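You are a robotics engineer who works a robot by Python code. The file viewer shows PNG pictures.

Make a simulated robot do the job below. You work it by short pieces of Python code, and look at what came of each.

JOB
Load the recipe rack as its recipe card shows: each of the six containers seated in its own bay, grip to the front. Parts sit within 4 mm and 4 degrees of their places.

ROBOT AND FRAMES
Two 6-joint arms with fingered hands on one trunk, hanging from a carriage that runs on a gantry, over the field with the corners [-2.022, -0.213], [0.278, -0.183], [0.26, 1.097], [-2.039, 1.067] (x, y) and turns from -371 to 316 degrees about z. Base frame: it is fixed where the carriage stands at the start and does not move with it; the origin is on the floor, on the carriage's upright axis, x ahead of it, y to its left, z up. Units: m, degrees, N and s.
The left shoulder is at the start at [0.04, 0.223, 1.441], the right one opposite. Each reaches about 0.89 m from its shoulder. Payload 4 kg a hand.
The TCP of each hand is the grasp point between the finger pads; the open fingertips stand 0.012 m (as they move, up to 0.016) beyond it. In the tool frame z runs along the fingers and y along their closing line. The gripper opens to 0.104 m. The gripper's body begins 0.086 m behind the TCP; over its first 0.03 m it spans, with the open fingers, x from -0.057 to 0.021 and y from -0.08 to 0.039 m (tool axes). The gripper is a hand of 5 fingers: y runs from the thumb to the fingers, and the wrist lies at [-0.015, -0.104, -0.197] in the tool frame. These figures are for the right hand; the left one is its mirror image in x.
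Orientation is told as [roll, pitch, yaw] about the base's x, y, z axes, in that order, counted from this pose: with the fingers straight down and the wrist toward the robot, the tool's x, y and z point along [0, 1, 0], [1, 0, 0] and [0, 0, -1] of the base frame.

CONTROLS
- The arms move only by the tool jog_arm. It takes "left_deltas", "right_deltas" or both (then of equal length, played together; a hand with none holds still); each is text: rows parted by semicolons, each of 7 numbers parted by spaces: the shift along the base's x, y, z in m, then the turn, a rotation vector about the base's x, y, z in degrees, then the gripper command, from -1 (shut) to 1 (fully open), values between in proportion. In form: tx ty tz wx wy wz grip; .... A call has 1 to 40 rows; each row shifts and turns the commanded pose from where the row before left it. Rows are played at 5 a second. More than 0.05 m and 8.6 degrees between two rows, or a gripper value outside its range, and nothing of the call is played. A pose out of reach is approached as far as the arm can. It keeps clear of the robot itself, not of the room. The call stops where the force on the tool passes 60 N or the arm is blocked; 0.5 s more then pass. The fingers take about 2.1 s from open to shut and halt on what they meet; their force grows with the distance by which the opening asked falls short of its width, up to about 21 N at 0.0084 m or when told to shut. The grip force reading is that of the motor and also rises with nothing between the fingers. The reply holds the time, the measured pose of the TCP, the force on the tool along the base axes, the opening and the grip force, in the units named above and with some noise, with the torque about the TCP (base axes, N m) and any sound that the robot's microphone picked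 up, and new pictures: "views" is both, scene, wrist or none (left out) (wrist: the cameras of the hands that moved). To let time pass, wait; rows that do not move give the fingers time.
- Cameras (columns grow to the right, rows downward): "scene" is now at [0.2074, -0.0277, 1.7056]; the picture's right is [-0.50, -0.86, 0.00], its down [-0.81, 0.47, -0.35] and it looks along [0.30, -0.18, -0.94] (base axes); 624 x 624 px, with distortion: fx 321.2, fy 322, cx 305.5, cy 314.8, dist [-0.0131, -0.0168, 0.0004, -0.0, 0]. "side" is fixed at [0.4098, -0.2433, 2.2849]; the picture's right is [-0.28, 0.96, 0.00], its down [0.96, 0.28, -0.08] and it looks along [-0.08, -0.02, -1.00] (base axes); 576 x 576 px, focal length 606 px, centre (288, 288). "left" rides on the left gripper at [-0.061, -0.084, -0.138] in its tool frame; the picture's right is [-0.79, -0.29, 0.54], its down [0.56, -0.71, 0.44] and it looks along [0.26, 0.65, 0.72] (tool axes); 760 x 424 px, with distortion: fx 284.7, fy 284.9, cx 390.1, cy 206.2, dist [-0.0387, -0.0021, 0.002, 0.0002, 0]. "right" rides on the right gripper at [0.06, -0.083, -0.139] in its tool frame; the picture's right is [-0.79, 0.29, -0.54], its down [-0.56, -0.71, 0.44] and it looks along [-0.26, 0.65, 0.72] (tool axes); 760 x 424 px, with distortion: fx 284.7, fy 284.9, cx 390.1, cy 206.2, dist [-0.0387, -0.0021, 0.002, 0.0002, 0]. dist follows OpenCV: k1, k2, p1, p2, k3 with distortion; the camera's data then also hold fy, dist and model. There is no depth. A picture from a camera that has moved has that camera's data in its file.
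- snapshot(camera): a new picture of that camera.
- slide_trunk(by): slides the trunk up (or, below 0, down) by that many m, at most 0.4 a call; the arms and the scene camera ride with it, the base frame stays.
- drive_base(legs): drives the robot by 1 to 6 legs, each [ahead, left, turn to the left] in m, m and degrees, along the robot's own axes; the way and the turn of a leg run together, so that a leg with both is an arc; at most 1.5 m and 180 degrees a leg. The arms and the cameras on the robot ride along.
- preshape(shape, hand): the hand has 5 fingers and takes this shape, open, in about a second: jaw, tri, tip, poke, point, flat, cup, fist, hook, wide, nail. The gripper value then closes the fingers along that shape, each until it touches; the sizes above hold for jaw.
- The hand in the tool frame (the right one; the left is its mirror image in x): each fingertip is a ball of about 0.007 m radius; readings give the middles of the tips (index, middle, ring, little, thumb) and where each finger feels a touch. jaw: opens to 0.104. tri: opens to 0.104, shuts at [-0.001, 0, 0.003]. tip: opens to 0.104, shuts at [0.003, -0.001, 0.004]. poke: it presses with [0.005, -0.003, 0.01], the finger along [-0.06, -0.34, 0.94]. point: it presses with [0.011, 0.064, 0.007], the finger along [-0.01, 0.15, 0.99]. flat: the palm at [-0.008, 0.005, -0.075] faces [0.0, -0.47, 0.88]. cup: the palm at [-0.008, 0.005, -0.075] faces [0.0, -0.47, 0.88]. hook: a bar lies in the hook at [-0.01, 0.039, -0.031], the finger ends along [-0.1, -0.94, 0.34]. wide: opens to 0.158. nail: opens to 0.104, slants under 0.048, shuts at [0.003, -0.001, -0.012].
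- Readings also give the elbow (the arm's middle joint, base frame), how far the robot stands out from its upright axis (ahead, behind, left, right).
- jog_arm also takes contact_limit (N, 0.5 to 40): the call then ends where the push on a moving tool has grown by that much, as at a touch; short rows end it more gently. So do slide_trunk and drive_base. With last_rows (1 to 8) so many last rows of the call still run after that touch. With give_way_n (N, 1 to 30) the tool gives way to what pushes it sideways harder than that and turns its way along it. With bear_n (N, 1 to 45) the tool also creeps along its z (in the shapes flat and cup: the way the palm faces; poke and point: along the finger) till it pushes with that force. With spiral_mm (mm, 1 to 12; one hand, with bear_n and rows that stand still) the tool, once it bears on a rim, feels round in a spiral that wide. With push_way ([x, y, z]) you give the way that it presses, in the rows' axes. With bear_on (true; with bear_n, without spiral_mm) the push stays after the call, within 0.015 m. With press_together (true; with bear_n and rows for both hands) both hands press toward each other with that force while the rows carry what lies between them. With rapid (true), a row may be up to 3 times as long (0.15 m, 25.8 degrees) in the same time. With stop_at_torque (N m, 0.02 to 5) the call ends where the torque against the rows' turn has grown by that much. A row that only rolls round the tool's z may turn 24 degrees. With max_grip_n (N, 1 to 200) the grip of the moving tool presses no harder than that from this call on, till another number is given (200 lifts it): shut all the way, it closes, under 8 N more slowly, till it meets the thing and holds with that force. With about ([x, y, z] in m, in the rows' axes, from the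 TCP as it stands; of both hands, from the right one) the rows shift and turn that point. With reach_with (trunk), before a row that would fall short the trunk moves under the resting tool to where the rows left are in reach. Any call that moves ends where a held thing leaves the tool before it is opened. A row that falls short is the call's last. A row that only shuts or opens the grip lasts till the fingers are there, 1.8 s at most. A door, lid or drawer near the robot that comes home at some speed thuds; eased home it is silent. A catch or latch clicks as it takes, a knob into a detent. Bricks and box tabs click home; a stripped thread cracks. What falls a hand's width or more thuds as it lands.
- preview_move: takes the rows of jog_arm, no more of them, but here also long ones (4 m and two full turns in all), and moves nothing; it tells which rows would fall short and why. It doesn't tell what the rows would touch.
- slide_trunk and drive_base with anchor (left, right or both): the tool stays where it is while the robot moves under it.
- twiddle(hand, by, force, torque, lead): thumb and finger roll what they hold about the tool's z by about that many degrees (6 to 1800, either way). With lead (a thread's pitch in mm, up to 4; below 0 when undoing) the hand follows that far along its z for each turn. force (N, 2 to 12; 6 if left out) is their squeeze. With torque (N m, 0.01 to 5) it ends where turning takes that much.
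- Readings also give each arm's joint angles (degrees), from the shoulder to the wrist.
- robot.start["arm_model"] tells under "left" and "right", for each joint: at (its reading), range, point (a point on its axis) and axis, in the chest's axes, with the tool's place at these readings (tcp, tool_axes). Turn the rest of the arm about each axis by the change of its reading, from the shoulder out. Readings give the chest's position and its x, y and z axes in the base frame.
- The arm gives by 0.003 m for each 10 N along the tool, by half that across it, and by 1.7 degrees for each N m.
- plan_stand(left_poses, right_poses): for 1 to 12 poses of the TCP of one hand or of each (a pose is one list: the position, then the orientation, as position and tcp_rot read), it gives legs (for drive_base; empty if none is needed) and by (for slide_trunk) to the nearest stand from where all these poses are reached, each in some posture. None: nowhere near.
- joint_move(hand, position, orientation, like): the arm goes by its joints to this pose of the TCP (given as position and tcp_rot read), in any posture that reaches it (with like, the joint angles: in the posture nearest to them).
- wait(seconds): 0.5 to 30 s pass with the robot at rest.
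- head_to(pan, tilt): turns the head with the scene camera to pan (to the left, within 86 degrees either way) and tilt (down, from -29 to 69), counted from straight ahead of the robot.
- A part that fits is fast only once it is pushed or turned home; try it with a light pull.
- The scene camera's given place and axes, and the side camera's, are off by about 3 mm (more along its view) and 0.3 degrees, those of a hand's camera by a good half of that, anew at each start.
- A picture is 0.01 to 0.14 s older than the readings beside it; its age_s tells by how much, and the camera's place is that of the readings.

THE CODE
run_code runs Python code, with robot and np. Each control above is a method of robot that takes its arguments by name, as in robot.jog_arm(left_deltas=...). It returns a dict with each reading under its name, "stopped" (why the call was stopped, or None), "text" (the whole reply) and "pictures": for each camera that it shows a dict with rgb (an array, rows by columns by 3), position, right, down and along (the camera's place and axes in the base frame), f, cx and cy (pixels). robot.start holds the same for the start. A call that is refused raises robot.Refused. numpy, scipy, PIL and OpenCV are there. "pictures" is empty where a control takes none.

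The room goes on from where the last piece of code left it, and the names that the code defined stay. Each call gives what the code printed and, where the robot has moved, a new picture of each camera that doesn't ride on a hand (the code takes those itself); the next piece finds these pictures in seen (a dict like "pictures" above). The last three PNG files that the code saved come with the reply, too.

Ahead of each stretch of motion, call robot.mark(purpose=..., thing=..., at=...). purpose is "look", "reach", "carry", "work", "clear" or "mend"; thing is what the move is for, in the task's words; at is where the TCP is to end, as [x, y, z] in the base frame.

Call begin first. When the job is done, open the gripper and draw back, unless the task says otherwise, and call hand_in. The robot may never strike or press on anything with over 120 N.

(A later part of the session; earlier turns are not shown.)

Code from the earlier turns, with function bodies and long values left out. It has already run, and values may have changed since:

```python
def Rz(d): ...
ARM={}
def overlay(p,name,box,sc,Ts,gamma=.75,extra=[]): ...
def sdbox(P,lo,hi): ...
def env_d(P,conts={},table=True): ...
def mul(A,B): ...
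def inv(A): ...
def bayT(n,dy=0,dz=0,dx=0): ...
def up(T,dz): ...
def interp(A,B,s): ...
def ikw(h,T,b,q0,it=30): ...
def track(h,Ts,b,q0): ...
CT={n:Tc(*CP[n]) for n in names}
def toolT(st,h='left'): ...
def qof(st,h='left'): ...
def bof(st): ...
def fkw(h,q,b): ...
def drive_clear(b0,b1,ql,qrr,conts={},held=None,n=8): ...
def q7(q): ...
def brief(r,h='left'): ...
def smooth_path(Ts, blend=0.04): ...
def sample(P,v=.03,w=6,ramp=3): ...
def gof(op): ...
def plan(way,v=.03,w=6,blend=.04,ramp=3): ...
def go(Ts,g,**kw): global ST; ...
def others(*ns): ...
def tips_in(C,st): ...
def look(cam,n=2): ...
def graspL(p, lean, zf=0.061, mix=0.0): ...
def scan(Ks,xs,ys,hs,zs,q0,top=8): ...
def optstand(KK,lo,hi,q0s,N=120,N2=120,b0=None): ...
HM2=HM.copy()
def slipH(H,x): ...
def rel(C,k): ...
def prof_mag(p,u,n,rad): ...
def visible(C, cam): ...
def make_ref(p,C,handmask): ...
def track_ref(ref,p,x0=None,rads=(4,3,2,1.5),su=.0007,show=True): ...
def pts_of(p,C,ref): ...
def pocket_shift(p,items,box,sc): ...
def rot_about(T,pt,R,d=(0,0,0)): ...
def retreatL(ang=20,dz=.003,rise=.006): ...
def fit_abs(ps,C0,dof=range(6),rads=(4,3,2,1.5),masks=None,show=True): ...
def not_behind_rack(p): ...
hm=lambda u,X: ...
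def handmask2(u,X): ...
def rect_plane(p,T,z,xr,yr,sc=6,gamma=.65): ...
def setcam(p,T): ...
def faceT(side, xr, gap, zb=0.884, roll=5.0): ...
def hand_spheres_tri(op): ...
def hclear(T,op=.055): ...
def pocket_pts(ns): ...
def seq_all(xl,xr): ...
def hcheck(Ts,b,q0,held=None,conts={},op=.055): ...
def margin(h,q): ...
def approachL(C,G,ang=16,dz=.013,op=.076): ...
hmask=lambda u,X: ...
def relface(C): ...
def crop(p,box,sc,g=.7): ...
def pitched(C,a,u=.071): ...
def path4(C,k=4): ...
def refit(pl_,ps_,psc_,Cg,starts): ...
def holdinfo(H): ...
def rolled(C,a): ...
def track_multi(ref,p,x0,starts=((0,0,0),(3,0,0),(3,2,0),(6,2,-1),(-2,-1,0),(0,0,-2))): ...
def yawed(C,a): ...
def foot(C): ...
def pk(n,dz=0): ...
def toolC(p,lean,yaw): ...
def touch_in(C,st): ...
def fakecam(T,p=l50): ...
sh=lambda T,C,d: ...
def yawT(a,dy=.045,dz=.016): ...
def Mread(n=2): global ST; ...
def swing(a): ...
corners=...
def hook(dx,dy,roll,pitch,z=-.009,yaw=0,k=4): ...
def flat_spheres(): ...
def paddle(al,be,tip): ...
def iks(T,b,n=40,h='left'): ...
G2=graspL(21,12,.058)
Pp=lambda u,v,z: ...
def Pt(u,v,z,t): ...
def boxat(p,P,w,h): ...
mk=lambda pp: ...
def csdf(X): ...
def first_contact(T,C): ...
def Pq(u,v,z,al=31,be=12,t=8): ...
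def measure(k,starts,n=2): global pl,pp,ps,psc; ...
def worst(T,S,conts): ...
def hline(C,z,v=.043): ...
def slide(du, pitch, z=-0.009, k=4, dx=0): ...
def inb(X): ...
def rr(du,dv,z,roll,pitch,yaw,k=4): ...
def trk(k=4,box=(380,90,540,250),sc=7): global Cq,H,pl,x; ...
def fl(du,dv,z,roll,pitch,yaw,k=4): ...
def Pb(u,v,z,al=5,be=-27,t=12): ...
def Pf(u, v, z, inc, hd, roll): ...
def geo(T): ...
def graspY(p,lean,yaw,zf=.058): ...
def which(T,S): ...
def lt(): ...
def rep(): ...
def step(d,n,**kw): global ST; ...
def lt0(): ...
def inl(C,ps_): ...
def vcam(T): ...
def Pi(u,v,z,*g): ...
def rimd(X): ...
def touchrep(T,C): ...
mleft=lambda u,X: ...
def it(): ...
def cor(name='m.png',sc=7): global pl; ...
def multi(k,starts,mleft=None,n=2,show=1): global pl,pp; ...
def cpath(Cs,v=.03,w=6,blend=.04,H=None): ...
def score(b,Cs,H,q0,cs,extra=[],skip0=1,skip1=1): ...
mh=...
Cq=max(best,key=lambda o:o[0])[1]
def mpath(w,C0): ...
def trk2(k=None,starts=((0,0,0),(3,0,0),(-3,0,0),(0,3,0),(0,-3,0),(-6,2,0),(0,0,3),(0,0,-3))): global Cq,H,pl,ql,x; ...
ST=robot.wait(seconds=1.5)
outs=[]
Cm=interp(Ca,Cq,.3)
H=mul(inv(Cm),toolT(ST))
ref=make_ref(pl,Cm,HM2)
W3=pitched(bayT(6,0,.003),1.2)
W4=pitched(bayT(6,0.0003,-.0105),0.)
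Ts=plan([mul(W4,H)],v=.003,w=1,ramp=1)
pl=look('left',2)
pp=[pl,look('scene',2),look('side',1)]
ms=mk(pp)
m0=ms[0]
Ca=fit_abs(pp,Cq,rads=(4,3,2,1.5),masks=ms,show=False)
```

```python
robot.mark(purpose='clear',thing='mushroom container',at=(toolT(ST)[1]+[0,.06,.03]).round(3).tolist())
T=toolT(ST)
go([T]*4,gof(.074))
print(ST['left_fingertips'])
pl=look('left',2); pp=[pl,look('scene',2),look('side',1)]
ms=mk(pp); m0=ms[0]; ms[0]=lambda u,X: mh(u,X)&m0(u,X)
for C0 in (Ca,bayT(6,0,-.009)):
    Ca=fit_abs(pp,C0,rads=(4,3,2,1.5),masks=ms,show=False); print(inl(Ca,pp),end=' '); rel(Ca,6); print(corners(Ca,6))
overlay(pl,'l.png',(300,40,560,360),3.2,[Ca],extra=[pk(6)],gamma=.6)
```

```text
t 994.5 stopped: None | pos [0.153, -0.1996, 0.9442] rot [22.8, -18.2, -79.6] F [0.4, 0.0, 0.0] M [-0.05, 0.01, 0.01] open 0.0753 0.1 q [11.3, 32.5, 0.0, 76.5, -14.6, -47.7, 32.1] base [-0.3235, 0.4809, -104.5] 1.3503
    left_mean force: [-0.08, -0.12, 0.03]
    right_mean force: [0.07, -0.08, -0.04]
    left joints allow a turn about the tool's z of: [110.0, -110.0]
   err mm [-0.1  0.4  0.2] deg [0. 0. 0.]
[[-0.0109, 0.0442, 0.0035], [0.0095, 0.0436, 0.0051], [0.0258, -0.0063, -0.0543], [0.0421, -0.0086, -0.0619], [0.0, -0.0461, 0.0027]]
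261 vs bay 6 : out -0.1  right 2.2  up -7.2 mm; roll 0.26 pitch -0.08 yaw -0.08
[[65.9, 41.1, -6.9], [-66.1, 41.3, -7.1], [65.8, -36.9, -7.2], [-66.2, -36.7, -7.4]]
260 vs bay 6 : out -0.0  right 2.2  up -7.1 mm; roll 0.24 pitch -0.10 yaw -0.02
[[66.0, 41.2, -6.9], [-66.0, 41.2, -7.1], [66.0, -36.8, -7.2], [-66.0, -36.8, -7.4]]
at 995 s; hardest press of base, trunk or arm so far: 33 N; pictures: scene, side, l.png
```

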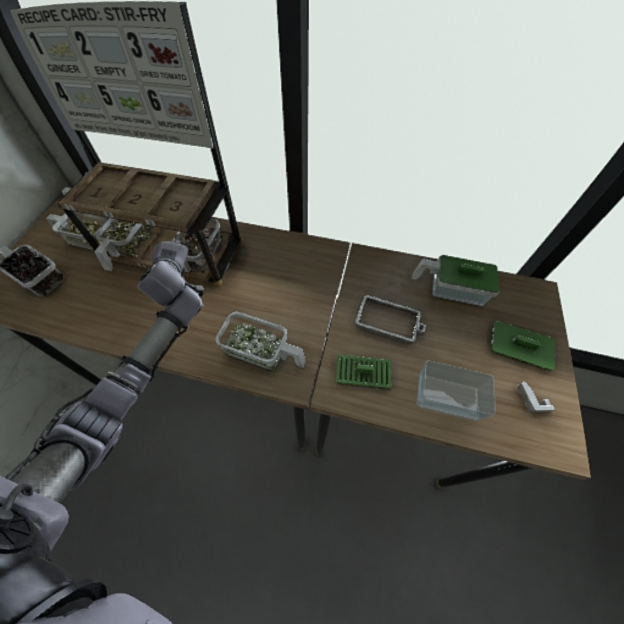

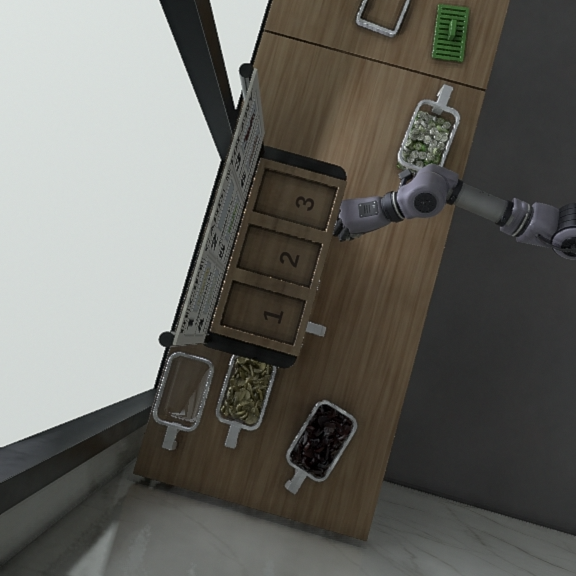

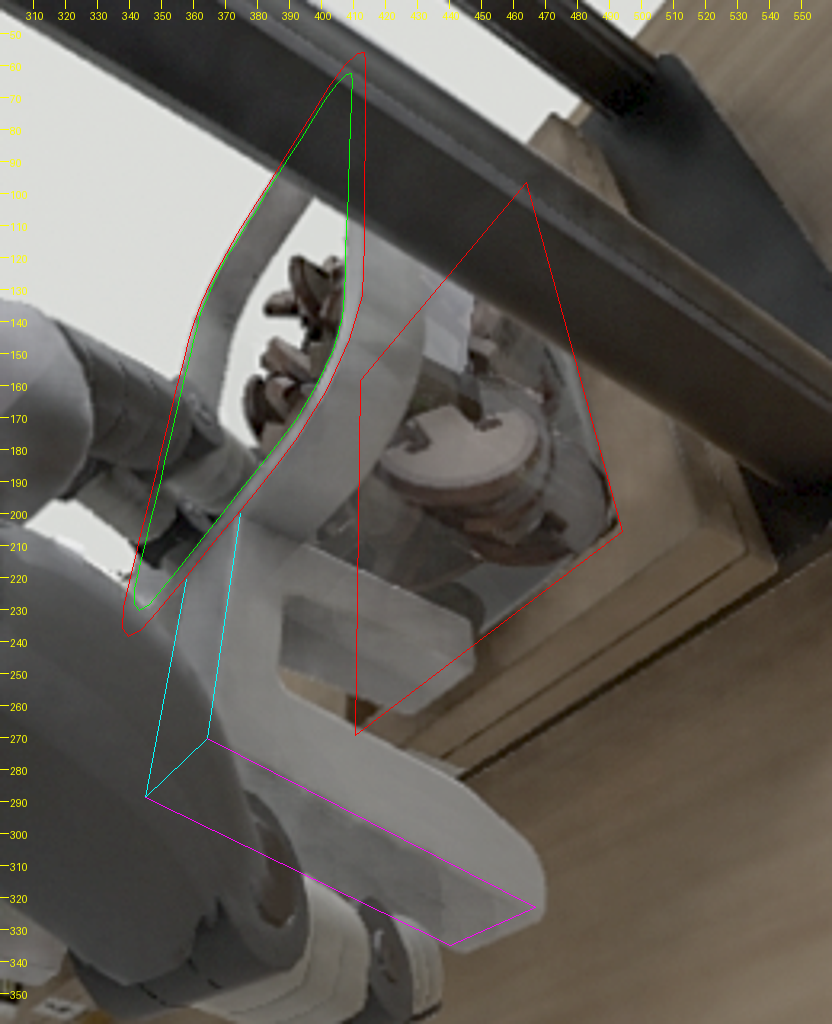

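```python
C6=Ca; CT['mush']=bayT(6,0,-.009)
print(tips_in(C6,ST))
```

```text
[[ 60.6  -7.8  51. ]
 [ 66.4 -26.5  57. ]
 [130.7  -7.3  99.2]
 [139.  -18.1 111.2]
 [148.3  -2.9  27.3]]
at 995 s; hardest press of base, trunk or arm so far: 33 N; pictures: none, as the robot has not moved
```

```python
def gripd(X):
    # grip's slanted leg
    return np.minimum(rimd(X),sdbox(X,[.12,-.011,.005],[.138,.011,.04]))
def eval_ret(Ts,C,op=.075):
    tips=np.array(ST['left_fingertips']); S=hand_spheres_tri(op); dt=[];dr=[]
    for T in Ts:
        X=(tips@T[0].T+T[1]-C[1])@C[0]; dt.append(gripd(X)-.007)
        dr.append((env_d(S[:,:3]@T[0].T+T[1])['rack']-S[:,3]).min())
    return np.array(dt).min(0),min(dr)
res=[]
for ang in (10,14,18,22,26):
  for dz in (.003,.007,.011,.015,.02):
    for du in (-.006,-.003,0,.003):
      for rise in (.004,.008,.012):
        A,B=retreatL(ang,dz,rise); A=sh(A,C6,[du,0,0]); B=sh(B,C6,[du,0,0])
        P=smooth_path([toolT(ST),A,B],.012)[3::3]
        dt,dr=eval_ret(P,C6); res.append((min(dt.min()*2,dr),ang,dz,du,rise,(dt*1000).round(1),round(dr*1000,1)))
res.sort(key=lambda r:-r[0])
for r in res[:10]: print(r)
print(eval_ret([toolT(ST)],C6))
```

```text
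(np.float64(0.00027784189868485486), 10, 0.02, -0.003, 0.004, array([ 5.9,  0.1, 21.3, 34.5,  1.4]), np.float64(17.5))
(np.float64(0.00027784189868485486), 10, 0.02, -0.003, 0.008, array([ 5.9,  0.1, 21.3, 34.5,  1.4]), np.float64(17.5))
(np.float64(0.00027784189868485486), 10, 0.02, -0.003, 0.012, array([ 5.9,  0.1, 21.3, 34.5,  1.4]), np.float64(17.4))
(np.float64(-0.00033125122752280557), 10, 0.015, -0.003, 0.004, array([ 2.4, -0.2, 20.8, 34.1,  1.3]), np.float64(20.3))
(np.float64(-0.00033125122752280557), 10, 0.015, -0.003, 0.008, array([ 3.2, -0.2, 20.8, 34.1,  1.3]), np.float64(20.3))
(np.float64(-0.00033125122752280557), 10, 0.015, -0.003, 0.012, array([ 4. , -0.2, 20.8, 34.1,  1.3]), np.float64(20.3))
(np.float64(-0.0009582249711392269), 10, 0.011, -0.003, 0.008, array([-0.4, -0.5, 20.5, 33.7,  1.2]), np.float64(22.5))
(np.float64(-0.0009582249711392269), 10, 0.011, -0.003, 0.012, array([ 0.4, -0.5, 20.5, 33.7,  1.2]), np.float64(22.5))
(np.float64(-0.0009639822710010224), 18, 0.02, -0.006, 0.004, array([ 5.2, -0.3, 21.8, 35.1, -0.5]), np.float64(17.9))
(np.float64(-0.0009639822710010224), 18, 0.02, -0.006, 0.008, array([ 5.2, -0.3, 21.8, 35.1, -0.5]), np.float64(17.3))
(array([0.0073, 0.0015, 0.0192, 0.0325, 0.0033]), np.float64(0.023875444941489903))
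at 995 s; hardest press of base, trunk or arm so far: 33 N; pictures: none, as the robot has not moved
```

```python
CO=CT['onion']
Bo,Ao,To=approachL(CO,G2,ang=8,dz=.03,op=.08)
Kp=[up(To,.06),To,up(To,.07)]
print(To[1], [ (T[1]+T[0]@[.015,-.1046,-.197]).round(3) for T in Kp])
o1=scan(Kp,np.arange(-.8,-.29,.06),np.arange(.25,.61,.07),range(-135,-59,15),[1.35],qof(ST),top=25)
```

```text
[-0.2228 -0.0528  0.9072] [array([-0.392, -0.065,  1.112]), array([-0.392, -0.065,  1.052]), array([-0.392, -0.065,  1.122])]
27 [ -0.8    0.32 -75.     1.35] [ 17.   5.  73. -54. -81.  72.] [ 19.   5.  83. -53. -88.  62.] [ 19.   5.  83. -53. -88.  62.]
25 [ -0.8    0.39 -75.     1.35] [ 30.   2.  54. -58. -78.  78.] [ 30.   2.  65. -56. -85.  67.] [ 30.   2.  65. -56. -85.  67.]
24 [ -0.8    0.46 -90.     1.35] [ 29.  16.  51. -46. -82.  83.] [ 29.  18.  63. -44. -91.  73.] [ 29.  18.  63. -44. -91.  73.]
23 [ -0.8    0.25 -75.     1.35] [  5.   8.  87. -50. -84.  70.] [  8.  10.  97. -48. -92.  60.] [  8.  10.  97. -48. -92.  60.]
23 [ -0.74   0.25 -75.     1.35] [  3.  -0.  91. -59. -85.  69.] [  6.  -0. 101. -58. -91.  58.] [  6.  -0. 101. -58. -91.  58.]
21 [  -0.8     0.53 -105.      1.35] [ 26.  30.  46. -32. -84.  88.] [ 24.  34.  60. -28. -94.  81.] [ 24.  34.  60. -28. -94.  81.]
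20 [ -0.74   0.32 -75.     1.35] [ 14.  -2.  77. -61. -84.  72.] [ 16.  -3.  87. -61. -90.  61.] [ 16.  -3.  87. -61. -90.  61.]
20 [ -0.74   0.46 -90.     1.35] [ 27.  10.  57. -50. -88.  82.] [ 28.  11.  68. -50. -95.  73.] [ 28.  11.  68. -50. -95.  73.]
18 [ -0.74   0.39 -75.     1.35] [ 26.  -4.  59. -63. -82.  78.] [ 28.  -5.  70. -62. -88.  67.] [ 28.  -5.  70. -62. -88.  67.]
18 [ -0.62   0.53 -90.     1.35] [ 41.  -3.  33. -60. -89.  94.] [ 40.  -3.  49. -61. -96.  82.] [ 40.  -3.  49. -61. -96.  82.]
18 [ -0.8    0.39 -90.     1.35] [ 15.  19.  72. -41. -89.  80.] [ 16.  22.  82. -39. -97.  71.] [ 16.  22.  82. -39. -97.  71.]
17 [ -0.68   0.46 -90.     1.35] [ 26.   4.  60. -56. -92.  83.] [ 27.   4.  71. -56. -98.  73.] [ 27.   4.  71. -56. -98.  73.]
17 [ -0.68   0.53 -90.     1.35] [ 42.   3.  32. -57. -85.  93.] [ 41.   3.  47. -56. -93.  81.] [ 41.   3.  47. -56. -93.  81.]
17 [ -0.74   0.46 -75.     1.35] [ 42.  -5.  32. -65. -78.  89.] [ 41.  -5.  47. -63. -85.  76.] [ 41.  -5.  47. -63. -85.  76.]
16 [  -0.8     0.6  -120.      1.35] [ 24.  43.  31. -19. -77.  94.] [ 15.  50.  52. -10. -91.  89.] [ 15.  50.  52. -10. -91.  89.]
16 [  -0.74    0.6  -120.      1.35] [ 20.  40.  44. -20. -88.  95.] [ 15.  46.  60. -13. -99.  90.] [ 15.  46.  60. -13. -99.  90.]
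15 [  -0.74    0.53 -105.      1.35] [ 25.  25.  53. -36. -91.  88.] [  24.   28.   65.  -34. -100.   80.] [  24.   28.   65.  -34. -100.   80.]
15 [  -0.8     0.53 -120.      1.35] [ -5.  51.  65.  -1. -92. 103.] [ -17.   65.   80.   17. -100.  109.] [ -17.   65.   80.   17. -100.  109.]
15 [ -0.62   0.46 -90.     1.35] [ 25.  -3.  60. -61. -94.  85.] [  27.   -3.   71.  -63. -100.   74.] [  27.   -3.   71.  -63. -100.   74.]
15 [ -0.74   0.39 -90.     1.35] [ 14.  12.  76. -47. -93.  79.] [  15.   14.   86.  -47. -100.   70.] [  15.   14.   86.  -47. -100.   70.]
14 [ -0.56   0.53 -90.     1.35] [ 42.  -8.  32. -63. -93.  98.] [ 40.  -9.  47. -65. -99.  85.] [ 40.  -9.  47. -65. -99.  85.]
14 [ -0.8    0.25 -60.     1.35] [ 17.  -8.  73. -65. -71.  66.] [ 19.  -9.  83. -63. -78.  55.] [ 19.  -9.  83. -63. -78.  55.]
13 [ -0.68   0.39 -90.     1.35] [ 13.   4.  78. -55. -95.  79.] [  15.    5.   88.  -56. -102.   68.] [  15.    5.   88.  -56. -102.   68.]
13 [ -0.62   0.25 -90.     1.35] [-10.  -5. 104. -64. -96.  76.] [  -7.   -6.  114.  -67. -102.   64.] [  -7.   -6.  114.  -67. -102.   64.]
13 [ -0.62   0.39 -90.     1.35] [ 13.  -4.  78. -63. -97.  79.] [  15.   -4.   88.  -65. -102.   68.] [  15.   -4.   88.  -65. -102.   68.]
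at 995 s; hardest press of base, trunk or arm so far: 33 N; pictures: none, as the robot has not moved
```

```python
for p in (18,21,24):
  for lean in (-12,-6,0,6,12,20):
    G=graspL(p,lean,.058); T=mul(pitched(bayT(5,0,.010),2),G); T2=mul(bayT(5,0,-.009),G)
    S=hand_spheres_tri(.057)
    tips=np.array([[-0.0092, 0.0346, 0.0038], [0.0094, 0.0346, 0.0036], [0.027, -0.0058, -0.0662], [0.0429, -0.0069, -0.0709], [-0.0007, -0.0382, 0.0028]])
    print(p,lean,which(T,S),which(T2,S),worst(T2,S,{'s':CT['sprouts'],'m':CT['mush']}),((tips@G[0].T+G[1])*1000).round()[[0,1,4]].tolist())
```

```text
18 -12 (15, -55) (28, -55) {'rack': 0.028, 's': 0.017, 'm': 0.048} [[73.0, 9.0, 59.0], [72.0, -9.0, 55.0], [142.0, 1.0, 35.0]]
18 -6 (14, -55) (28, -55) {'rack': 0.028, 's': 0.023, 'm': 0.048} [[73.0, 9.0, 58.0], [72.0, -9.0, 56.0], [142.0, 1.0, 35.0]]
18 0 (15, -25) (29, -55) {'rack': 0.029, 's': 0.029, 'm': 0.047} [[72.0, 9.0, 57.0], [72.0, -9.0, 57.0], [142.0, 1.0, 35.0]]
18 6 (14, -25) (27, -25) {'rack': 0.027, 's': 0.035, 'm': 0.044} [[72.0, 9.0, 56.0], [73.0, -9.0, 58.0], [142.0, 1.0, 35.0]]
18 12 (13, -25) (26, -25) {'rack': 0.026, 's': 0.041, 'm': 0.041} [[72.0, 9.0, 55.0], [73.0, -9.0, 59.0], [142.0, 1.0, 35.0]]
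18 20 (13, -25) (25, -25) {'rack': 0.025, 's': 0.047, 'm': 0.036} [[71.0, 9.0, 54.0], [73.0, -9.0, 60.0], [142.0, 1.0, 35.0]]
21 -12 (19, -55) (32, -55) {'rack': 0.032, 's': 0.018, 'm': 0.048} [[74.0, 9.0, 58.0], [73.0, -9.0, 55.0], [142.0, 1.0, 31.0]]
21 -6 (19, -55) (32, -55) {'rack': 0.032, 's': 0.024, 'm': 0.048} [[74.0, 9.0, 57.0], [73.0, -9.0, 56.0], [142.0, 1.0, 31.0]]
21 0 (20, -55) (33, -55) {'rack': 0.033, 's': 0.029, 'm': 0.047} [[73.0, 9.0, 56.0], [73.0, -9.0, 56.0], [141.0, 1.0, 31.0]]
21 6 (19, -25) (31, -25) {'rack': 0.031, 's': 0.035, 'm': 0.044} [[73.0, 9.0, 55.0], [74.0, -9.0, 57.0], [141.0, 1.0, 31.0]]
21 12 (18, -25) (30, -25) {'rack': 0.03, 's': 0.041, 'm': 0.041} [[72.0, 9.0, 54.0], [74.0, -9.0, 58.0], [141.0, 1.0, 31.0]]
21 20 (18, -25) (29, -25) {'rack': 0.029, 's': 0.047, 'm': 0.036} [[72.0, 9.0, 53.0], [74.0, -9.0, 59.0], [141.0, 1.0, 31.0]]
24 -12 (25, -55) (37, -55) {'rack': 0.037, 's': 0.02, 'm': 0.048} [[75.0, 9.0, 57.0], [74.0, -9.0, 54.0], [141.0, 1.0, 27.0]]
24 -6 (25, -55) (36, -55) {'rack': 0.036, 's': 0.025, 'm': 0.048} [[75.0, 9.0, 56.0], [74.0, -9.0, 55.0], [141.0, 1.0, 27.0]]
24 0 (25, -55) (37, -40) {'rack': 0.037, 's': 0.03, 'm': 0.047} [[74.0, 9.0, 56.0], [74.0, -9.0, 56.0], [141.0, 1.0, 27.0]]
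24 6 (24, -25) (35, -25) {'rack': 0.035, 's': 0.036, 'm': 0.044} [[74.0, 9.0, 55.0], [75.0, -9.0, 57.0], [141.0, 1.0, 27.0]]
24 12 (24, -25) (34, -25) {'rack': 0.034, 's': 0.042, 'm': 0.041} [[73.0, 9.0, 54.0], [75.0, -9.0, 58.0], [141.0, 1.0, 27.0]]
24 20 (23, -25) (34, -25) {'rack': 0.034, 's': 0.047, 'm': 0.036} [[73.0, 9.0, 53.0], [76.0, -9.0, 59.0], [141.0, 1.0, 27.0]]
at 995 s; hardest press of base, trunk or arm so far: 33 N; pictures: none, as the robot has not moved
```

```python
for lean in (0,-8):
    G=graspL(21,lean,.058); To=mul(CO,G); Kp=[up(To,.06),To,up(To,.07)]
    print('lean',lean,'pick')
    o1=scan(Kp,np.arange(-.68,-.29,.06),np.arange(.3,.61,.05),range(-115,-69,10),[1.35],qof(ST),top=8)
    K5=[mul(pitched(bayT(5,d,z),2),G) for d,z in((.2,.03),(.1,.02),(0,.01),(0,-.009))]
    print('bay5')
    o2=scan(K5,np.arange(-.3,.2,.06),np.arange(.3,.61,.05),range(-115,-69,10),[1.35],qof(ST),top=8)
```

```text
lean 0 pick
26 [ -0.68   0.55 -95.     1.35] [ 31.   9.  51. -51. -81.  94.] [ 31.   9.  63. -50. -89.  84.] [ 31.   9.  63. -50. -89.  84.]
24 [  -0.68    0.6  -105.      1.35] [ 31.  19.  46. -43. -82.  98.] [ 31.  21.  59. -40. -91.  88.] [ 31.  21.  59. -40. -91.  88.]
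23 [ -0.62   0.55 -95.     1.35] [ 31.   2.  52. -56. -85.  95.] [ 32.   3.  64. -56. -92.  85.] [ 32.   3.  64. -56. -92.  85.]
23 [ -0.68   0.3  -85.     1.35] [ -5.   1. 100. -56. -84.  81.] [ -2.   1. 110. -56. -92.  69.] [ -2.   1. 110. -56. -92.  69.]
23 [ -0.68   0.35 -85.     1.35] [  3.   0.  91. -57. -84.  81.] [  6.   0. 101. -57. -91.  70.] [  6.   0. 101. -57. -91.  70.]
22 [ -0.68   0.4  -85.     1.35] [ 12.  -1.  81. -58. -83.  83.] [ 14.  -1.  91. -57. -90.  72.] [ 14.  -1.  91. -57. -90.  72.]
22 [ -0.68   0.45 -85.     1.35] [ 20.  -1.  69. -59. -81.  86.] [ 22.  -1.  79. -58. -88.  75.] [ 22.  -1.  79. -58. -88.  75.]
22 [ -0.68   0.5  -95.     1.35] [ 21.   9.  67. -49. -86.  90.] [ 22.  10.  77. -48. -93.  81.] [ 22.  10.  77. -48. -93.  81.]
bay5
32 [ -0.24   0.45 -75.     1.35] [ 21.  18.  88.  34. -51. -18.] [ 41.  10.  54.  35. -40. -32.] [ 41.  10.  54.  35. -40. -32.]
31 [ -0.18   0.5  -85.     1.35] [ 15.  21.  93.  25. -48.  -4.] [ 35.  14.  61.  27. -38. -18.] [ 35.  14.  61.  27. -38. -18.]
29 [ -0.24   0.5  -85.     1.35] [ 18.  29.  86.  36. -45.  -8.] [ 41.  20.  51.  39. -37. -28.] [ 41.  20.  51.  39. -37. -28.]
29 [ -0.12   0.55 -95.     1.35] [ 11.  25.  94.  16. -46.  10.] [ 32.  18.  63.  19. -36.  -4.] [ 32.  18.  63.  19. -36.  -4.]
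29 [ -0.24   0.4  -75.     1.35] [ 12.  23.  98.  36. -51. -13.] [ 30.  13.  71.  34. -45. -26.] [ 30.  13.  71.  34. -45. -26.]
28 [   0.06    0.6  -105.      1.35] [ 14.  10.  94.  -9. -50.  21.] [ 31.  10.  62.  -9. -36.  20.] [ 31.  10.  62.  -9. -36.  20.]
28 [   0.      0.6  -105.      1.35] [ 11.  20.  95.  -0. -48.  23.] [ 30.  16.  63.   1. -35.  15.] [ 30.  16.  63.   1. -35.  15.]
27 [ -0.3    0.4  -75.     1.35] [ 16.  30.  90.  47. -48. -19.] [ 36.  19.  60.  45. -44. -35.] [ 36.  19.  60.  45. -44. -35.]
lean -8 pick
30 [ -0.68   0.55 -95.     1.35] [ 25.   9.  59. -50. -77.  97.] [ 26.  10.  71. -48. -85.  87.] [ 26.  10.  71. -48. -85.  87.]
28 [  -0.68    0.6  -105.      1.35] [ 25.  20.  56. -41. -79. 101.] [ 25.  22.  68. -38. -87.  92.] [ 25.  22.  68. -38. -87.  92.]
26 [ -0.68   0.5  -95.     1.35] [ 16.  10.  73. -49. -81.  94.] [ 17.  11.  84. -46. -89.  85.] [ 17.  11.  84. -46. -89.  85.]
26 [ -0.62   0.6  -95.     1.35] [ 36.   3.  42. -58. -76. 104.] [ 36.   3.  56. -55. -83.  93.] [ 36.   3.  56. -55. -83.  93.]
26 [ -0.62   0.55 -95.     1.35] [ 25.   3.  60. -56. -80.  98.] [ 26.   3.  71. -55. -87.  88.] [ 26.   3.  71. -55. -87.  88.]
25 [ -0.68   0.6  -95.     1.35] [ 37.   9.  40. -54. -71. 103.] [ 36.   9.  55. -50. -80.  91.] [ 36.   9.  55. -50. -80.  91.]
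25 [ -0.62   0.5  -95.     1.35] [ 16.   3.  74. -56. -83.  95.] [ 18.   3.  84. -55. -90.  84.] [ 18.   3.  84. -55. -90.  84.]
25 [ -0.68   0.3  -85.     1.35] [-10.   2. 104. -55. -78.  86.] [ -6.   2. 114. -53. -86.  75.] [ -6.   2. 114. -53. -86.  75.]
bay5
33 [ -0.24   0.45 -75.     1.35] [ 23.  21.  85.  47. -53. -20.] [ 45.  13.  48.  49. -44. -38.] [ 45.  13.  48.  49. -44. -38.]
32 [ -0.18   0.5  -85.     1.35] [ 16.  25.  91.  39. -48.  -6.] [ 37.  17.  58.  42. -41. -24.] [ 37.  17.  58.  42. -41. -24.]
30 [ -0.18   0.45 -75.     1.35] [ 19.  14.  93.  37. -55. -15.] [ 37.   7.  61.  38. -45. -28.] [ 37.   7.  61.  38. -45. -28.]
30 [ -0.24   0.4  -75.     1.35] [ 13.  27.  95.  49. -51. -15.] [ 32.  16.  67.  47. -48. -30.] [ 32.  16.  67.  47. -48. -30.]
29 [ -0.12   0.55 -95.     1.35] [ 11.  30.  93.  30. -43.   9.] [ 33.  21.  61.  35. -37. -11.] [ 33.  21.  61.  35. -37. -11.]
28 [ -0.12   0.55 -85.     1.35] [ 24.  14.  84.  28. -49.  -8.] [ 46.   9.  44.  35. -35. -25.] [ 46.   9.  44.  35. -35. -25.]
28 [ -0.12   0.5  -85.     1.35] [ 15.  17.  96.  28. -51.  -3.] [ 33.  11.  65.  31. -42. -16.] [ 33.  11.  65.  31. -42. -16.]
28 [   0.06    0.6  -105.      1.35] [ 13.  14.  96.   3. -48.  21.] [ 31.  13.  64.   6. -35.  14.] [ 31.  13.  64.   6. -35.  14.]
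at 995 s; hardest press of base, trunk or arm so far: 33 N; pictures: none, as the robot has not moved
```

```python
print(ARM['left']['rng'])
for lean in (0,-8,-14):
    G=graspL(21,lean,.058); To=mul(CO,G); Kp=[up(To,.05),To]
    K5=[mul(pitched(bayT(5,d,z),2),G) for d,z in((.17,.03),(0,.01),(0,-.009))]
    m_,b,Q=optstand([Kp,K5],np.array([-.55,.25,-115,1.25]),np.array([-.2,.62,-60,1.45]),[[20,0,70,-55,-85,85],[20,25,85,35,-45,-10]],150,200)
    print(lean,round(m_),b.round(3),[q.round() for q in Q])
```

```text
[[ -66.  170.]
 [ -23.  147.]
 [   2.  144.]
 [-164.  164.]
 [-115.  115.]
 [-172.  172.]]
Traceback (most recent call last):
  File "code239", line 6, in <module>
    print(lean,round(m_),b.round(3),[q.round() for q in Q])
                         ^^^^^^^
AttributeError: 'NoneType' object has no attribute 'round'
at 995 s; hardest press of base, trunk or arm so far: 33 N; pictures: none, as the robot has not moved
```

```python
import itertools,time
t0=time.time()
for lean in (0,-8):
    G=graspL(21,lean,.058); To=mul(CO,G); Kp=[up(To,.05),To]
    K5=[mul(pitched(bayT(5,d,z),2),G) for d,z in((.17,.03),(0,.01),(0,-.009))]
    out=[]
    for sx,sy,hd,z in itertools.product((-.2,-.15,-.1),(.25,.3,.35,.4),(-105,-95,-85,-75,-65),(1.25,1.35)):
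        bb=np.r_[np.array([sx,sy])-Rz(hd)[:2,:2]@[.04,.223],hd,z]
        q1=track('left',Kp,bb,np.array([20,0,70,-55,-85,85.])); q2=track('left',K5,bb,np.array([20,25,85,35,-45,-10.]))
        if q1 is None or q2 is None: continue
        out.append((min(margin('left',q) for q in np.r_[q1,q2]),bb,q1[-1],q2[-1]))
    out.sort(key=lambda o:-o[0])
    for o in out[:5]: print(lean,round(o[0]),o[1].round(3),o[2].round(),o[3].round())
print(time.time()-t0)
```

```text
10.858221530914307
at 995 s; hardest press of base, trunk or arm so far: 33 N; pictures: none, as the robot has not moved
```

```python
G0=graspL(21,0,.058); To=mul(CO,G0)
bP=np.array([-.60,.53,-95,1.3503]); b0=bof(ST)
qpre,e=ikw('left',up(To,.07),bP,np.array([31,2,52,-56,-85,95.])); print(qpre.round(),e,margin('left',qpre))
Tn=fkw('left',qpre,b0); print(Tn[1])
A,B=retreatL(12,.021,.006); A=sh(A,C6,[-.003,.003,0]); B=sh(B,C6,[0,.003,0])
Cc=sh(up(B,.005),C6,[.05,0,0])
P=smooth_path([toolT(ST),A,B,Cc,Tn],[0,.012,.02,.05,0])
print(eval_ret(P[3:110:3],C6))
Ts=sample(P[:75],.012,3,1); 
Ts=sample(P,.025,6,3)
r_=hcheck(Ts,b0,qof(ST),None,others('mush'),op=.08)
for T in Ts: print(T[1].round(3),worst(T,hand_spheres_tri(.08),CT))
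print(drive_clear(b0,bP,qpre,qof(ST,'right'),CT))
```

```text
[ 28.   0.  69. -58. -94.  84.] 0.0 21.065029346025455
[-0.047  -0.1535  0.9772]
(array([ 0.0054, -0.0002,  0.0215,  0.0348,  0.0016]), np.float64(0.017968647091559625))
rows 18 margin 21 maxstep 7.5 end [ 28.   0.  69. -58. -94.  84.] {'rack': 0.019, 'table': 0.06, 'onion': 0.015}
[ 0.153 -0.199  0.948] {'rack': 0.024, 'mush': -0.022}
[ 0.152 -0.199  0.955] {'rack': 0.022, 'mush': -0.012}
[ 0.151 -0.199  0.966] {'rack': 0.019, 'mush': -0.0}
[ 0.15  -0.181  0.976] {'rack': 0.021, 'mush': 0.015}
[ 0.149 -0.157  0.979] {'rack': 0.03, 'mush': 0.018}
[ 0.149 -0.132  0.982] {'rack': 0.046, 'mush': 0.021}
[ 0.141 -0.11   0.984] {'mush': 0.025}
[ 0.121 -0.112  0.984] {'mush': 0.025}
[ 0.101 -0.117  0.983] {'mush': 0.029}
[ 0.082 -0.122  0.982] {'mush': 0.034}
[ 0.062 -0.127  0.981] {'rack': 0.047, 'mush': 0.043}
[ 0.042 -0.132  0.981] {'rack': 0.045, 'onion': 0.045}
[ 0.022 -0.136  0.98 ] {'rack': 0.043, 'onion': 0.028}
[ 0.002 -0.141  0.979] {'rack': 0.044, 'onion': 0.015}
[-0.017 -0.146  0.978] {'onion': 0.017}
[-0.032 -0.15   0.978] {'onion': 0.022}
[-0.042 -0.152  0.977] {'onion': 0.026}
[-0.047 -0.153  0.977] {'onion': 0.028}
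([0.0004906840643362754, -0.28129750230979333, 9.5], {'l:rack': 0.066, 'l:wall': 0.802, 'l:window': 0.329, 'l:table': 0.089, 'l:sprouts': 0.328, 'l:onion': 0.016, 'l:mush': 0.106, 'l:tomato': 0.514, 'l:ginger': 0.475, 'l:empty': 0.551, 'r:rack': 0.913, 'r:wall': 1.288, 'r:window': 0.586, 'r:table': 0.519, 'r:sprouts': 1.134, 'r:onion': 0.683, 'r:mush': 0.968, 'r:tomato': 1.227, 'r:ginger': 1.269, 'r:empty': 1.379, 'xmax': np.float64(-0.323)})
at 995 s; hardest press of base, trunk or arm so far: 33 N; pictures: none, as the robot has not moved
```

```python
qpre,e=ikw('left',up(To,.085),bP,qpre); Tn=fkw('left',qpre,b0)
A,B=retreatL(8,.026,.006); A=sh(A,C6,[-.003,.003,0]); B=sh(B,C6,[0,.003,0])
Cc=sh(up(B,.008),C6,[.045,0,0])
P=smooth_path([toolT(ST),A,B,Cc,Tn],[0,.008,.02,.05,0])
print(eval_ret(P[3:110:3],C6))
Ts=sample(P,.025,6,5)
r_=hcheck(Ts,b0,qof(ST),None,others('mush'),op=.08)
ev=eval_ret(Ts[:8],C6); print(ev)
leg,res=drive_clear(b0,bP,qpre,qof(ST,'right'),CT); print(leg,res)
if r_ is not None and ev[0].min()>0.0005 and min(r_[1].values())>.014:
    g=np.r_[[gof(.074)]*7,np.full(len(Ts)-7,gof(.08))]
    go(Ts,g)
```

```text
(array([0.0068, 0.0009, 0.0219, 0.0351, 0.002 ]), np.float64(0.01167032908090564))
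rows 20 margin 20 maxstep 7.0 end [ 29.   0.  71. -58. -95.  82.] {'rack': 0.014, 'table': 0.061, 'onion': 0.028}
(array([0.007 , 0.0009, 0.0226, 0.0357, 0.0023]), np.float64(0.013588232188451621))
[0.0004906840643362754, -0.28129750230979333, 9.5] {'l:rack': 0.066, 'l:wall': 0.802, 'l:window': 0.329, 'l:table': 0.104, 'l:sprouts': 0.329, 'l:onion': 0.031, 'l:mush': 0.109, 'l:tomato': 0.516, 'l:ginger': 0.477, 'l:empty': 0.553, 'r:rack': 0.913, 'r:wall': 1.288, 'r:window': 0.586, 'r:table': 0.519, 'r:sprouts': 1.134, 'r:onion': 0.683, 'r:mush': 0.968, 'r:tomato': 1.227, 'r:ginger': 1.269, 'r:empty': 1.379, 'xmax': np.float64(-0.323)}
at 995 s; hardest press of base, trunk or arm so far: 33 N; pictures: none, as the robot has not moved
```

```python
g=np.r_[[gof(.074)]*8,np.full(len(Ts)-8,gof(.08))]
r=go(Ts,g)
if r['stopped'] is None:
    robot.mark(purpose='reach',thing='spring onion container',at=To[1].round(3).tolist())
    leg,res=drive_clear(bof(ST),bP,qof(ST),qof(ST,'right'),CT); print(leg,{k:v for k,v in res.items() if v<.08})
    ST=robot.drive_base(legs=[leg]); brief(ST)
    pl=look('left',2); overlay(pl,'l.png',(0,0,760,424),1.6,[CO])
```

```text
t 998.8 stopped: None | pos [-0.0477, -0.1536, 0.9905] rot [0.3, -20.8, -14.8] F [-0.5, -0.3, 0.1] M [-0.03, 0.02, 0.0] open 0.0801 0.0 q [28.7, 0.0, 0.0, 71.2, -58.2, -95.0, 81.2] base [-0.3235, 0.4809, -104.5] 1.3503
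    left joints allow a turn about the tool's z of: [170.0, -40.0]
   err mm [-0.7 -0.1 -1.7] deg [ 0.32  0.12 -0.31]
[0.0003920154735359168, -0.2813144566745339, 9.5] {'l:rack': 0.069, 'l:onion': 0.03, 'xmax': np.float64(-0.323)}
t 1001.1 stopped: None | pos [-0.2222, -0.0538, 0.9911] rot [0.3, -20.7, -4.9] F [-0.1, -0.7, 0.0] M [-0.03, -0.03, -0.03] open 0.0801 0.1 q [28.9, 0.0, 0.0, 71.0, -58.1, -95.3, 81.4] base [-0.5973, 0.528, -94.8] 1.35
at 1001 s; hardest press of base, trunk or arm so far: 33 N; pictures: scene, side, l.png
```

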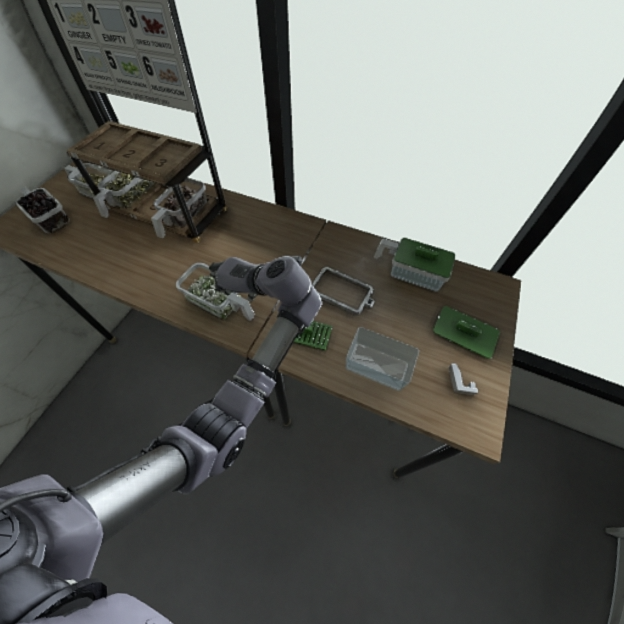

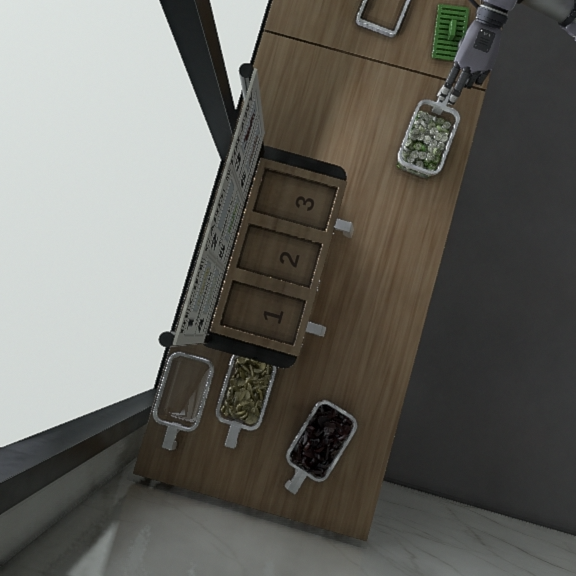

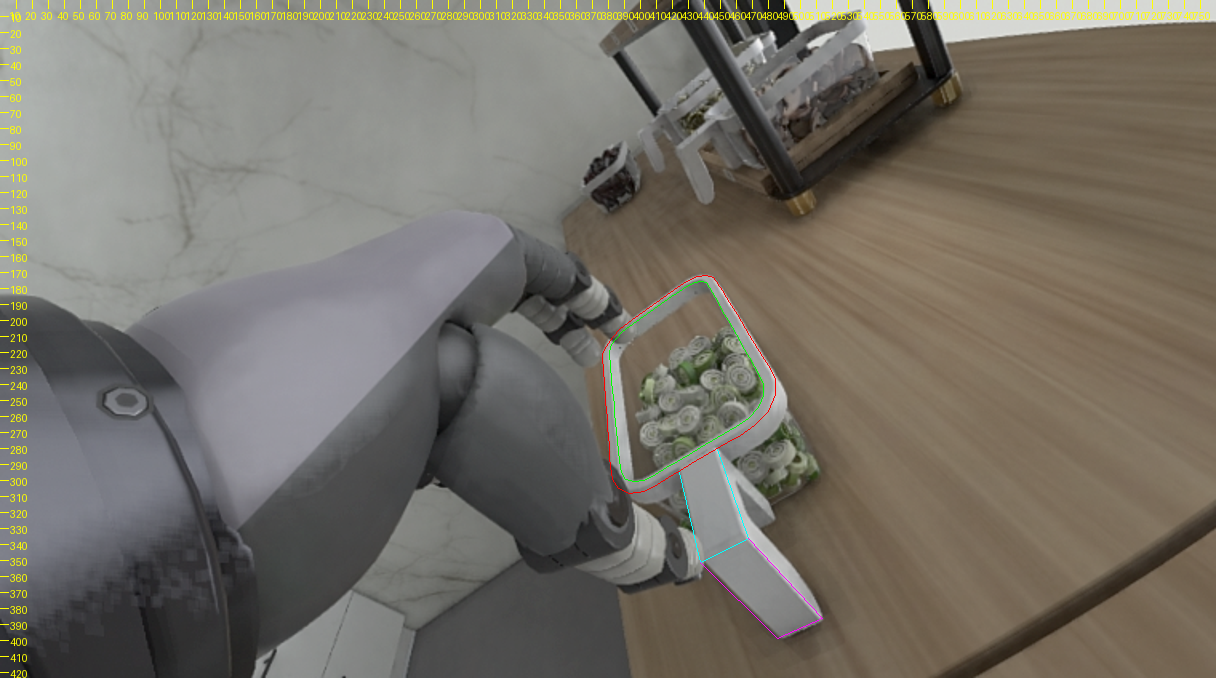

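```python
pp=[pl,look('scene',3),look('side',2)]
ms=mk(pp); m0=ms[0]; ms[0]=lambda u,X: mh(u,X)&m0(u,X)
C1=fit_abs(pp,CO,dof=[0,1,5],masks=ms); C2=fit_abs(pp[:1],CO,dof=[0,1,5],masks=ms[:1]); C3=fit_abs(pp,CO,masks=ms); print(CO[1])
for k in (6,4):
    C=fit_abs(pp,bayT(k,0,-.009),rads=(3,2,1.5),masks=ms,show=False); print(inl(C,pp),end=' '); rel(C,k)
overlay(pl,'l.png',(380,0,600,150),5,[bayT(6,0,-.009)],gamma=.7)
overlay(pl,'l2.png',(360,160,540,410),4,[C2],gamma=.7)
print(tips_in(C2,ST))
```

```text
abs fit inliers 610 of 839 pos [-0.1155 -0.0615  0.8598] rpy [  0.   0. 175.]
abs fit inliers 210 of 294 pos [-0.1149 -0.0612  0.8598] rpy [  0.     0.   175.05]
abs fit inliers 675 of 867 pos [-0.1165 -0.062   0.8609] rpy [  0.23  -0.12 174.98]
[-0.1163 -0.0612  0.8598]
397 vs bay 6 : out 0.2  right 1.2  up -10.0 mm; roll -0.56 pitch -0.59 yaw -0.26
454 vs bay 4 : out -0.6  right 2.8  up -7.6 mm; roll -0.11 pitch 0.68 yaw -1.25
[[ 62.2  11.9 144.2]
 [ 62.3  -8.  143.8]
 [132.7 -23.6 180. ]
 [137.6 -39.9 186.3]
 [150.8   1.5 111.4]]
at 1001 s; hardest press of base, trunk or arm so far: 33 N; pictures: l.png, l2.png
```

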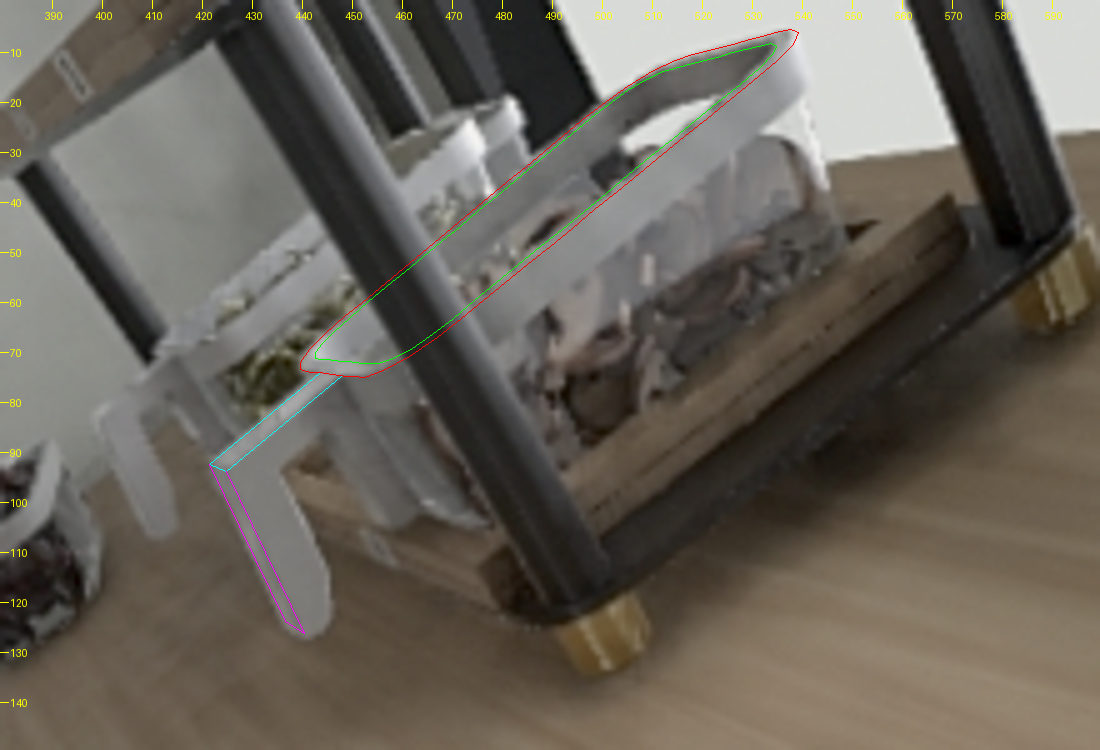

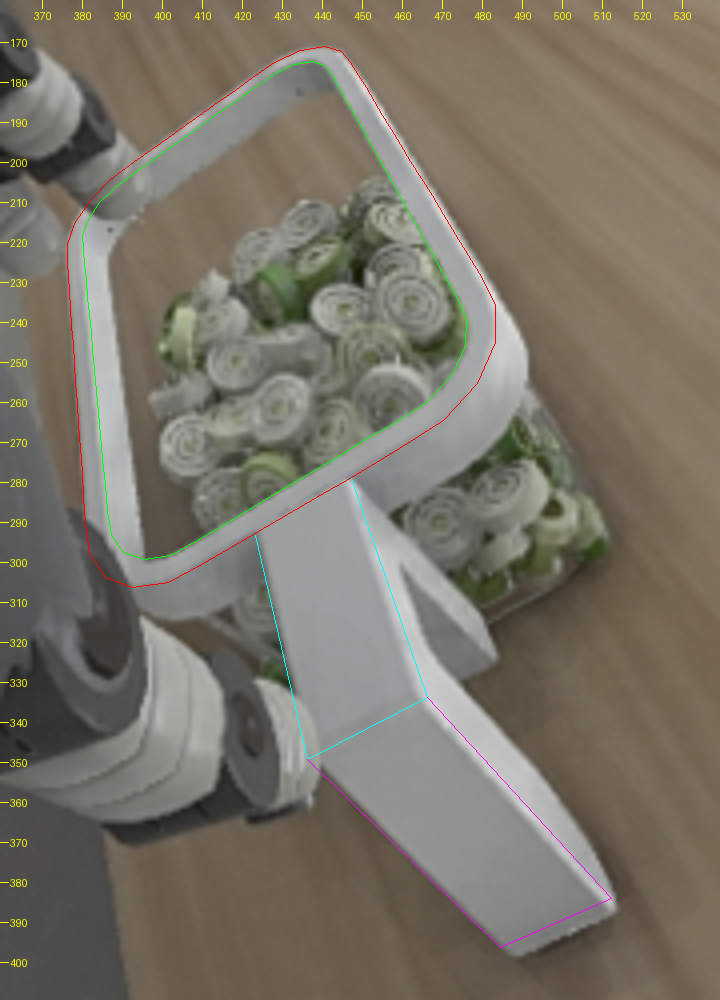

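```python
CO=interp(C1,C2,.6); CT['onion']=CO
To=sh(mul(CO,G0),CO,[-.001,0,0])
Ts=plan([up(To,.04),To],v=.02,w=3,blend=.02,ramp=2)
r_=hcheck(Ts,bof(ST),qof(ST),None,others('onion'),op=.08)
go(Ts,gof(.08))
pl=look('left',2); C2=fit_abs([pl],CO,dof=[0,1,5],masks=[mh]); print(tips_in(C2,ST)); print(tips_in(CO,ST))
overlay(pl,'l.png',(300,40,560,380),3,[C2],gamma=.7)
```

```text
rows 7 margin 20 maxstep 2.7 end [ 27.   0.  58. -58. -87.  94.] {'table': 0.019}
t 1002.7 stopped: None | pos [-0.2209, -0.052, 0.9064] rot [-0.2, -21.0, -4.8] F [0.5, 0.2, 0.6] M [0.01, 0.01, 0.01] open 0.0801 0.1 q [26.6, 0.1, 0.0, 58.9, -58.0, -87.4, 94.0] base [-0.5978, 0.5281, -94.8] 1.35
    left joints allow a turn about the tool's z of: [220.0, -60.0]
   err mm [-0.3  0.2 -0.8] deg [-0.19  0.02  0.1 ]
abs fit inliers 116 of 182 pos [-0.1169 -0.0594  0.8598] rpy [  0.     0.   175.33]
[[ 59.   11.3  59.8]
 [ 59.1  -8.6  59.3]
 [129.5 -24.9  94.9]
 [134.3 -41.3 101.1]
 [147.4   0.6  26.5]]
[[ 60.9   9.8  59.8]
 [ 61.  -10.1  59.3]
 [131.5 -26.1  94.9]
 [136.4 -42.4 101.1]
 [149.3  -0.4  26.5]]
at 1003 s; hardest press of base, trunk or arm so far: 33 N; pictures: scene, side, l.png
```

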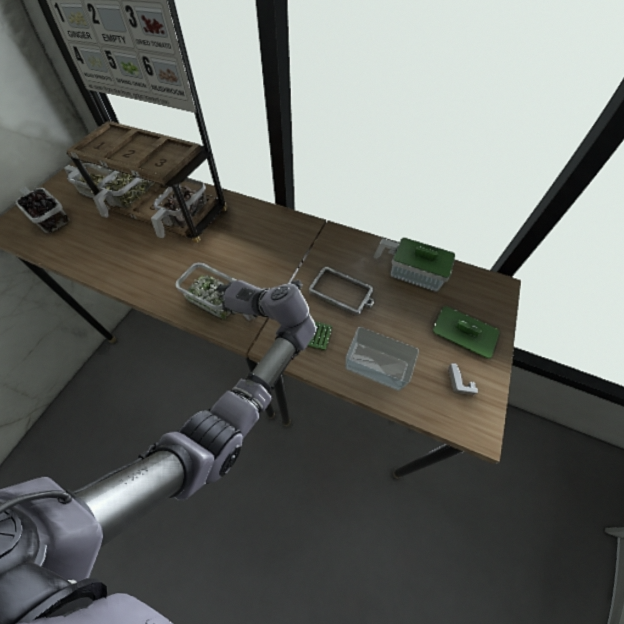

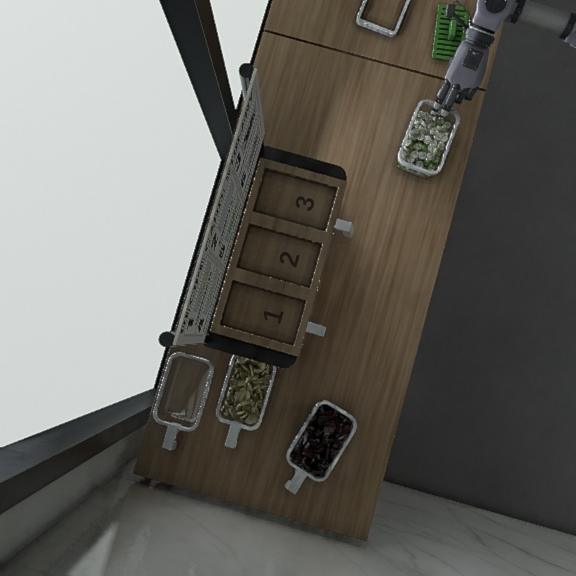

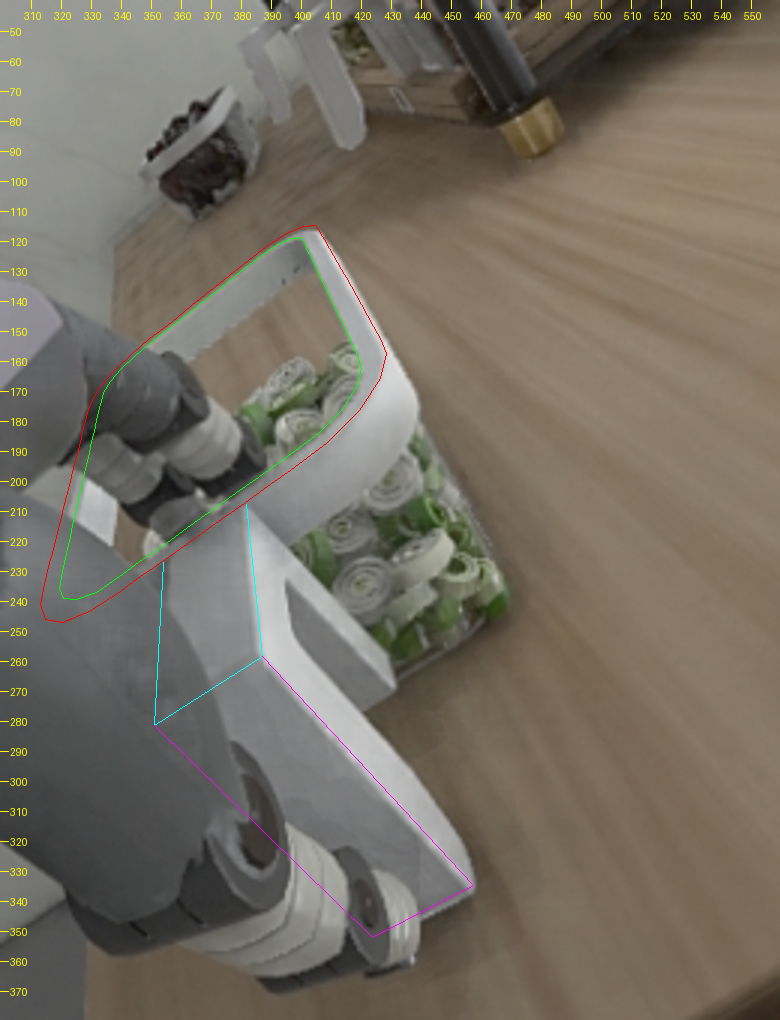

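```python
T=toolT(ST); Cg=interp(CO,C2,.5)
go([sh(T,Cg,[.0004*min(i+1,2),0,0]) for i in range(10)],np.r_[np.linspace(gof(.074),gof(.05),5),[-1]*5])
pl=look('left',2); pp=[pl,look('scene',2),look('side',2)]
ms=mk(pp); m0=ms[0]; ms[0]=lambda u,X: mh(u,X)&m0(u,X)
Cq=fit_abs(pp,Cg,masks=ms); Cl=fit_abs([pl],Cg,masks=[mh]); print(tips_in(Cq,ST))
overlay(pl,'l.png',(300,40,560,380),3,[Cq],gamma=.7)
```

```text
t 1005.7 stopped: None | pos [-0.2224, -0.0519, 0.9066] rot [-0.2, -20.7, -4.7] F [0.7, -0.9, 0.4] M [0.01, 0.17, 0.03] open 0.0601 21.1 q [26.6, 0.0, 0.0, 59.0, -57.7, -87.5, 93.9] base [-0.5978, 0.5281, -94.8] 1.35
    left_mean force: [0.55, -0.48, 0.11]
    left_touch: [[-0.0081, 0.0335, 0.0024], [0.0098, 0.0322, 0.0016], -, -, [0.0, -0.0329, 0.0064]]
    right_mean force: [-0.11, -0.1, 0.06]
    left joints allow a turn about the tool's z of: [220.0, -60.0]
   err mm [-0.7  0.   0.2] deg [0.02 0.3  0.1 ]
abs fit inliers 518 of 692 pos [-0.1168 -0.0625  0.862 ] rpy [  0.38   0.54 174.6 ]
abs fit inliers 140 of 172 pos [-0.1167 -0.0608  0.8621] rpy [  0.1    0.58 175.23]
[[ 68.4   8.1  54.8]
 [ 70.  -10.3  54.3]
 [133.2 -26.9 105.8]
 [138.9 -42.9 109.9]
 [141.   -0.3  29.4]]
at 1006 s; hardest press of base, trunk or arm so far: 33 N; pictures: scene, side, l.png
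```

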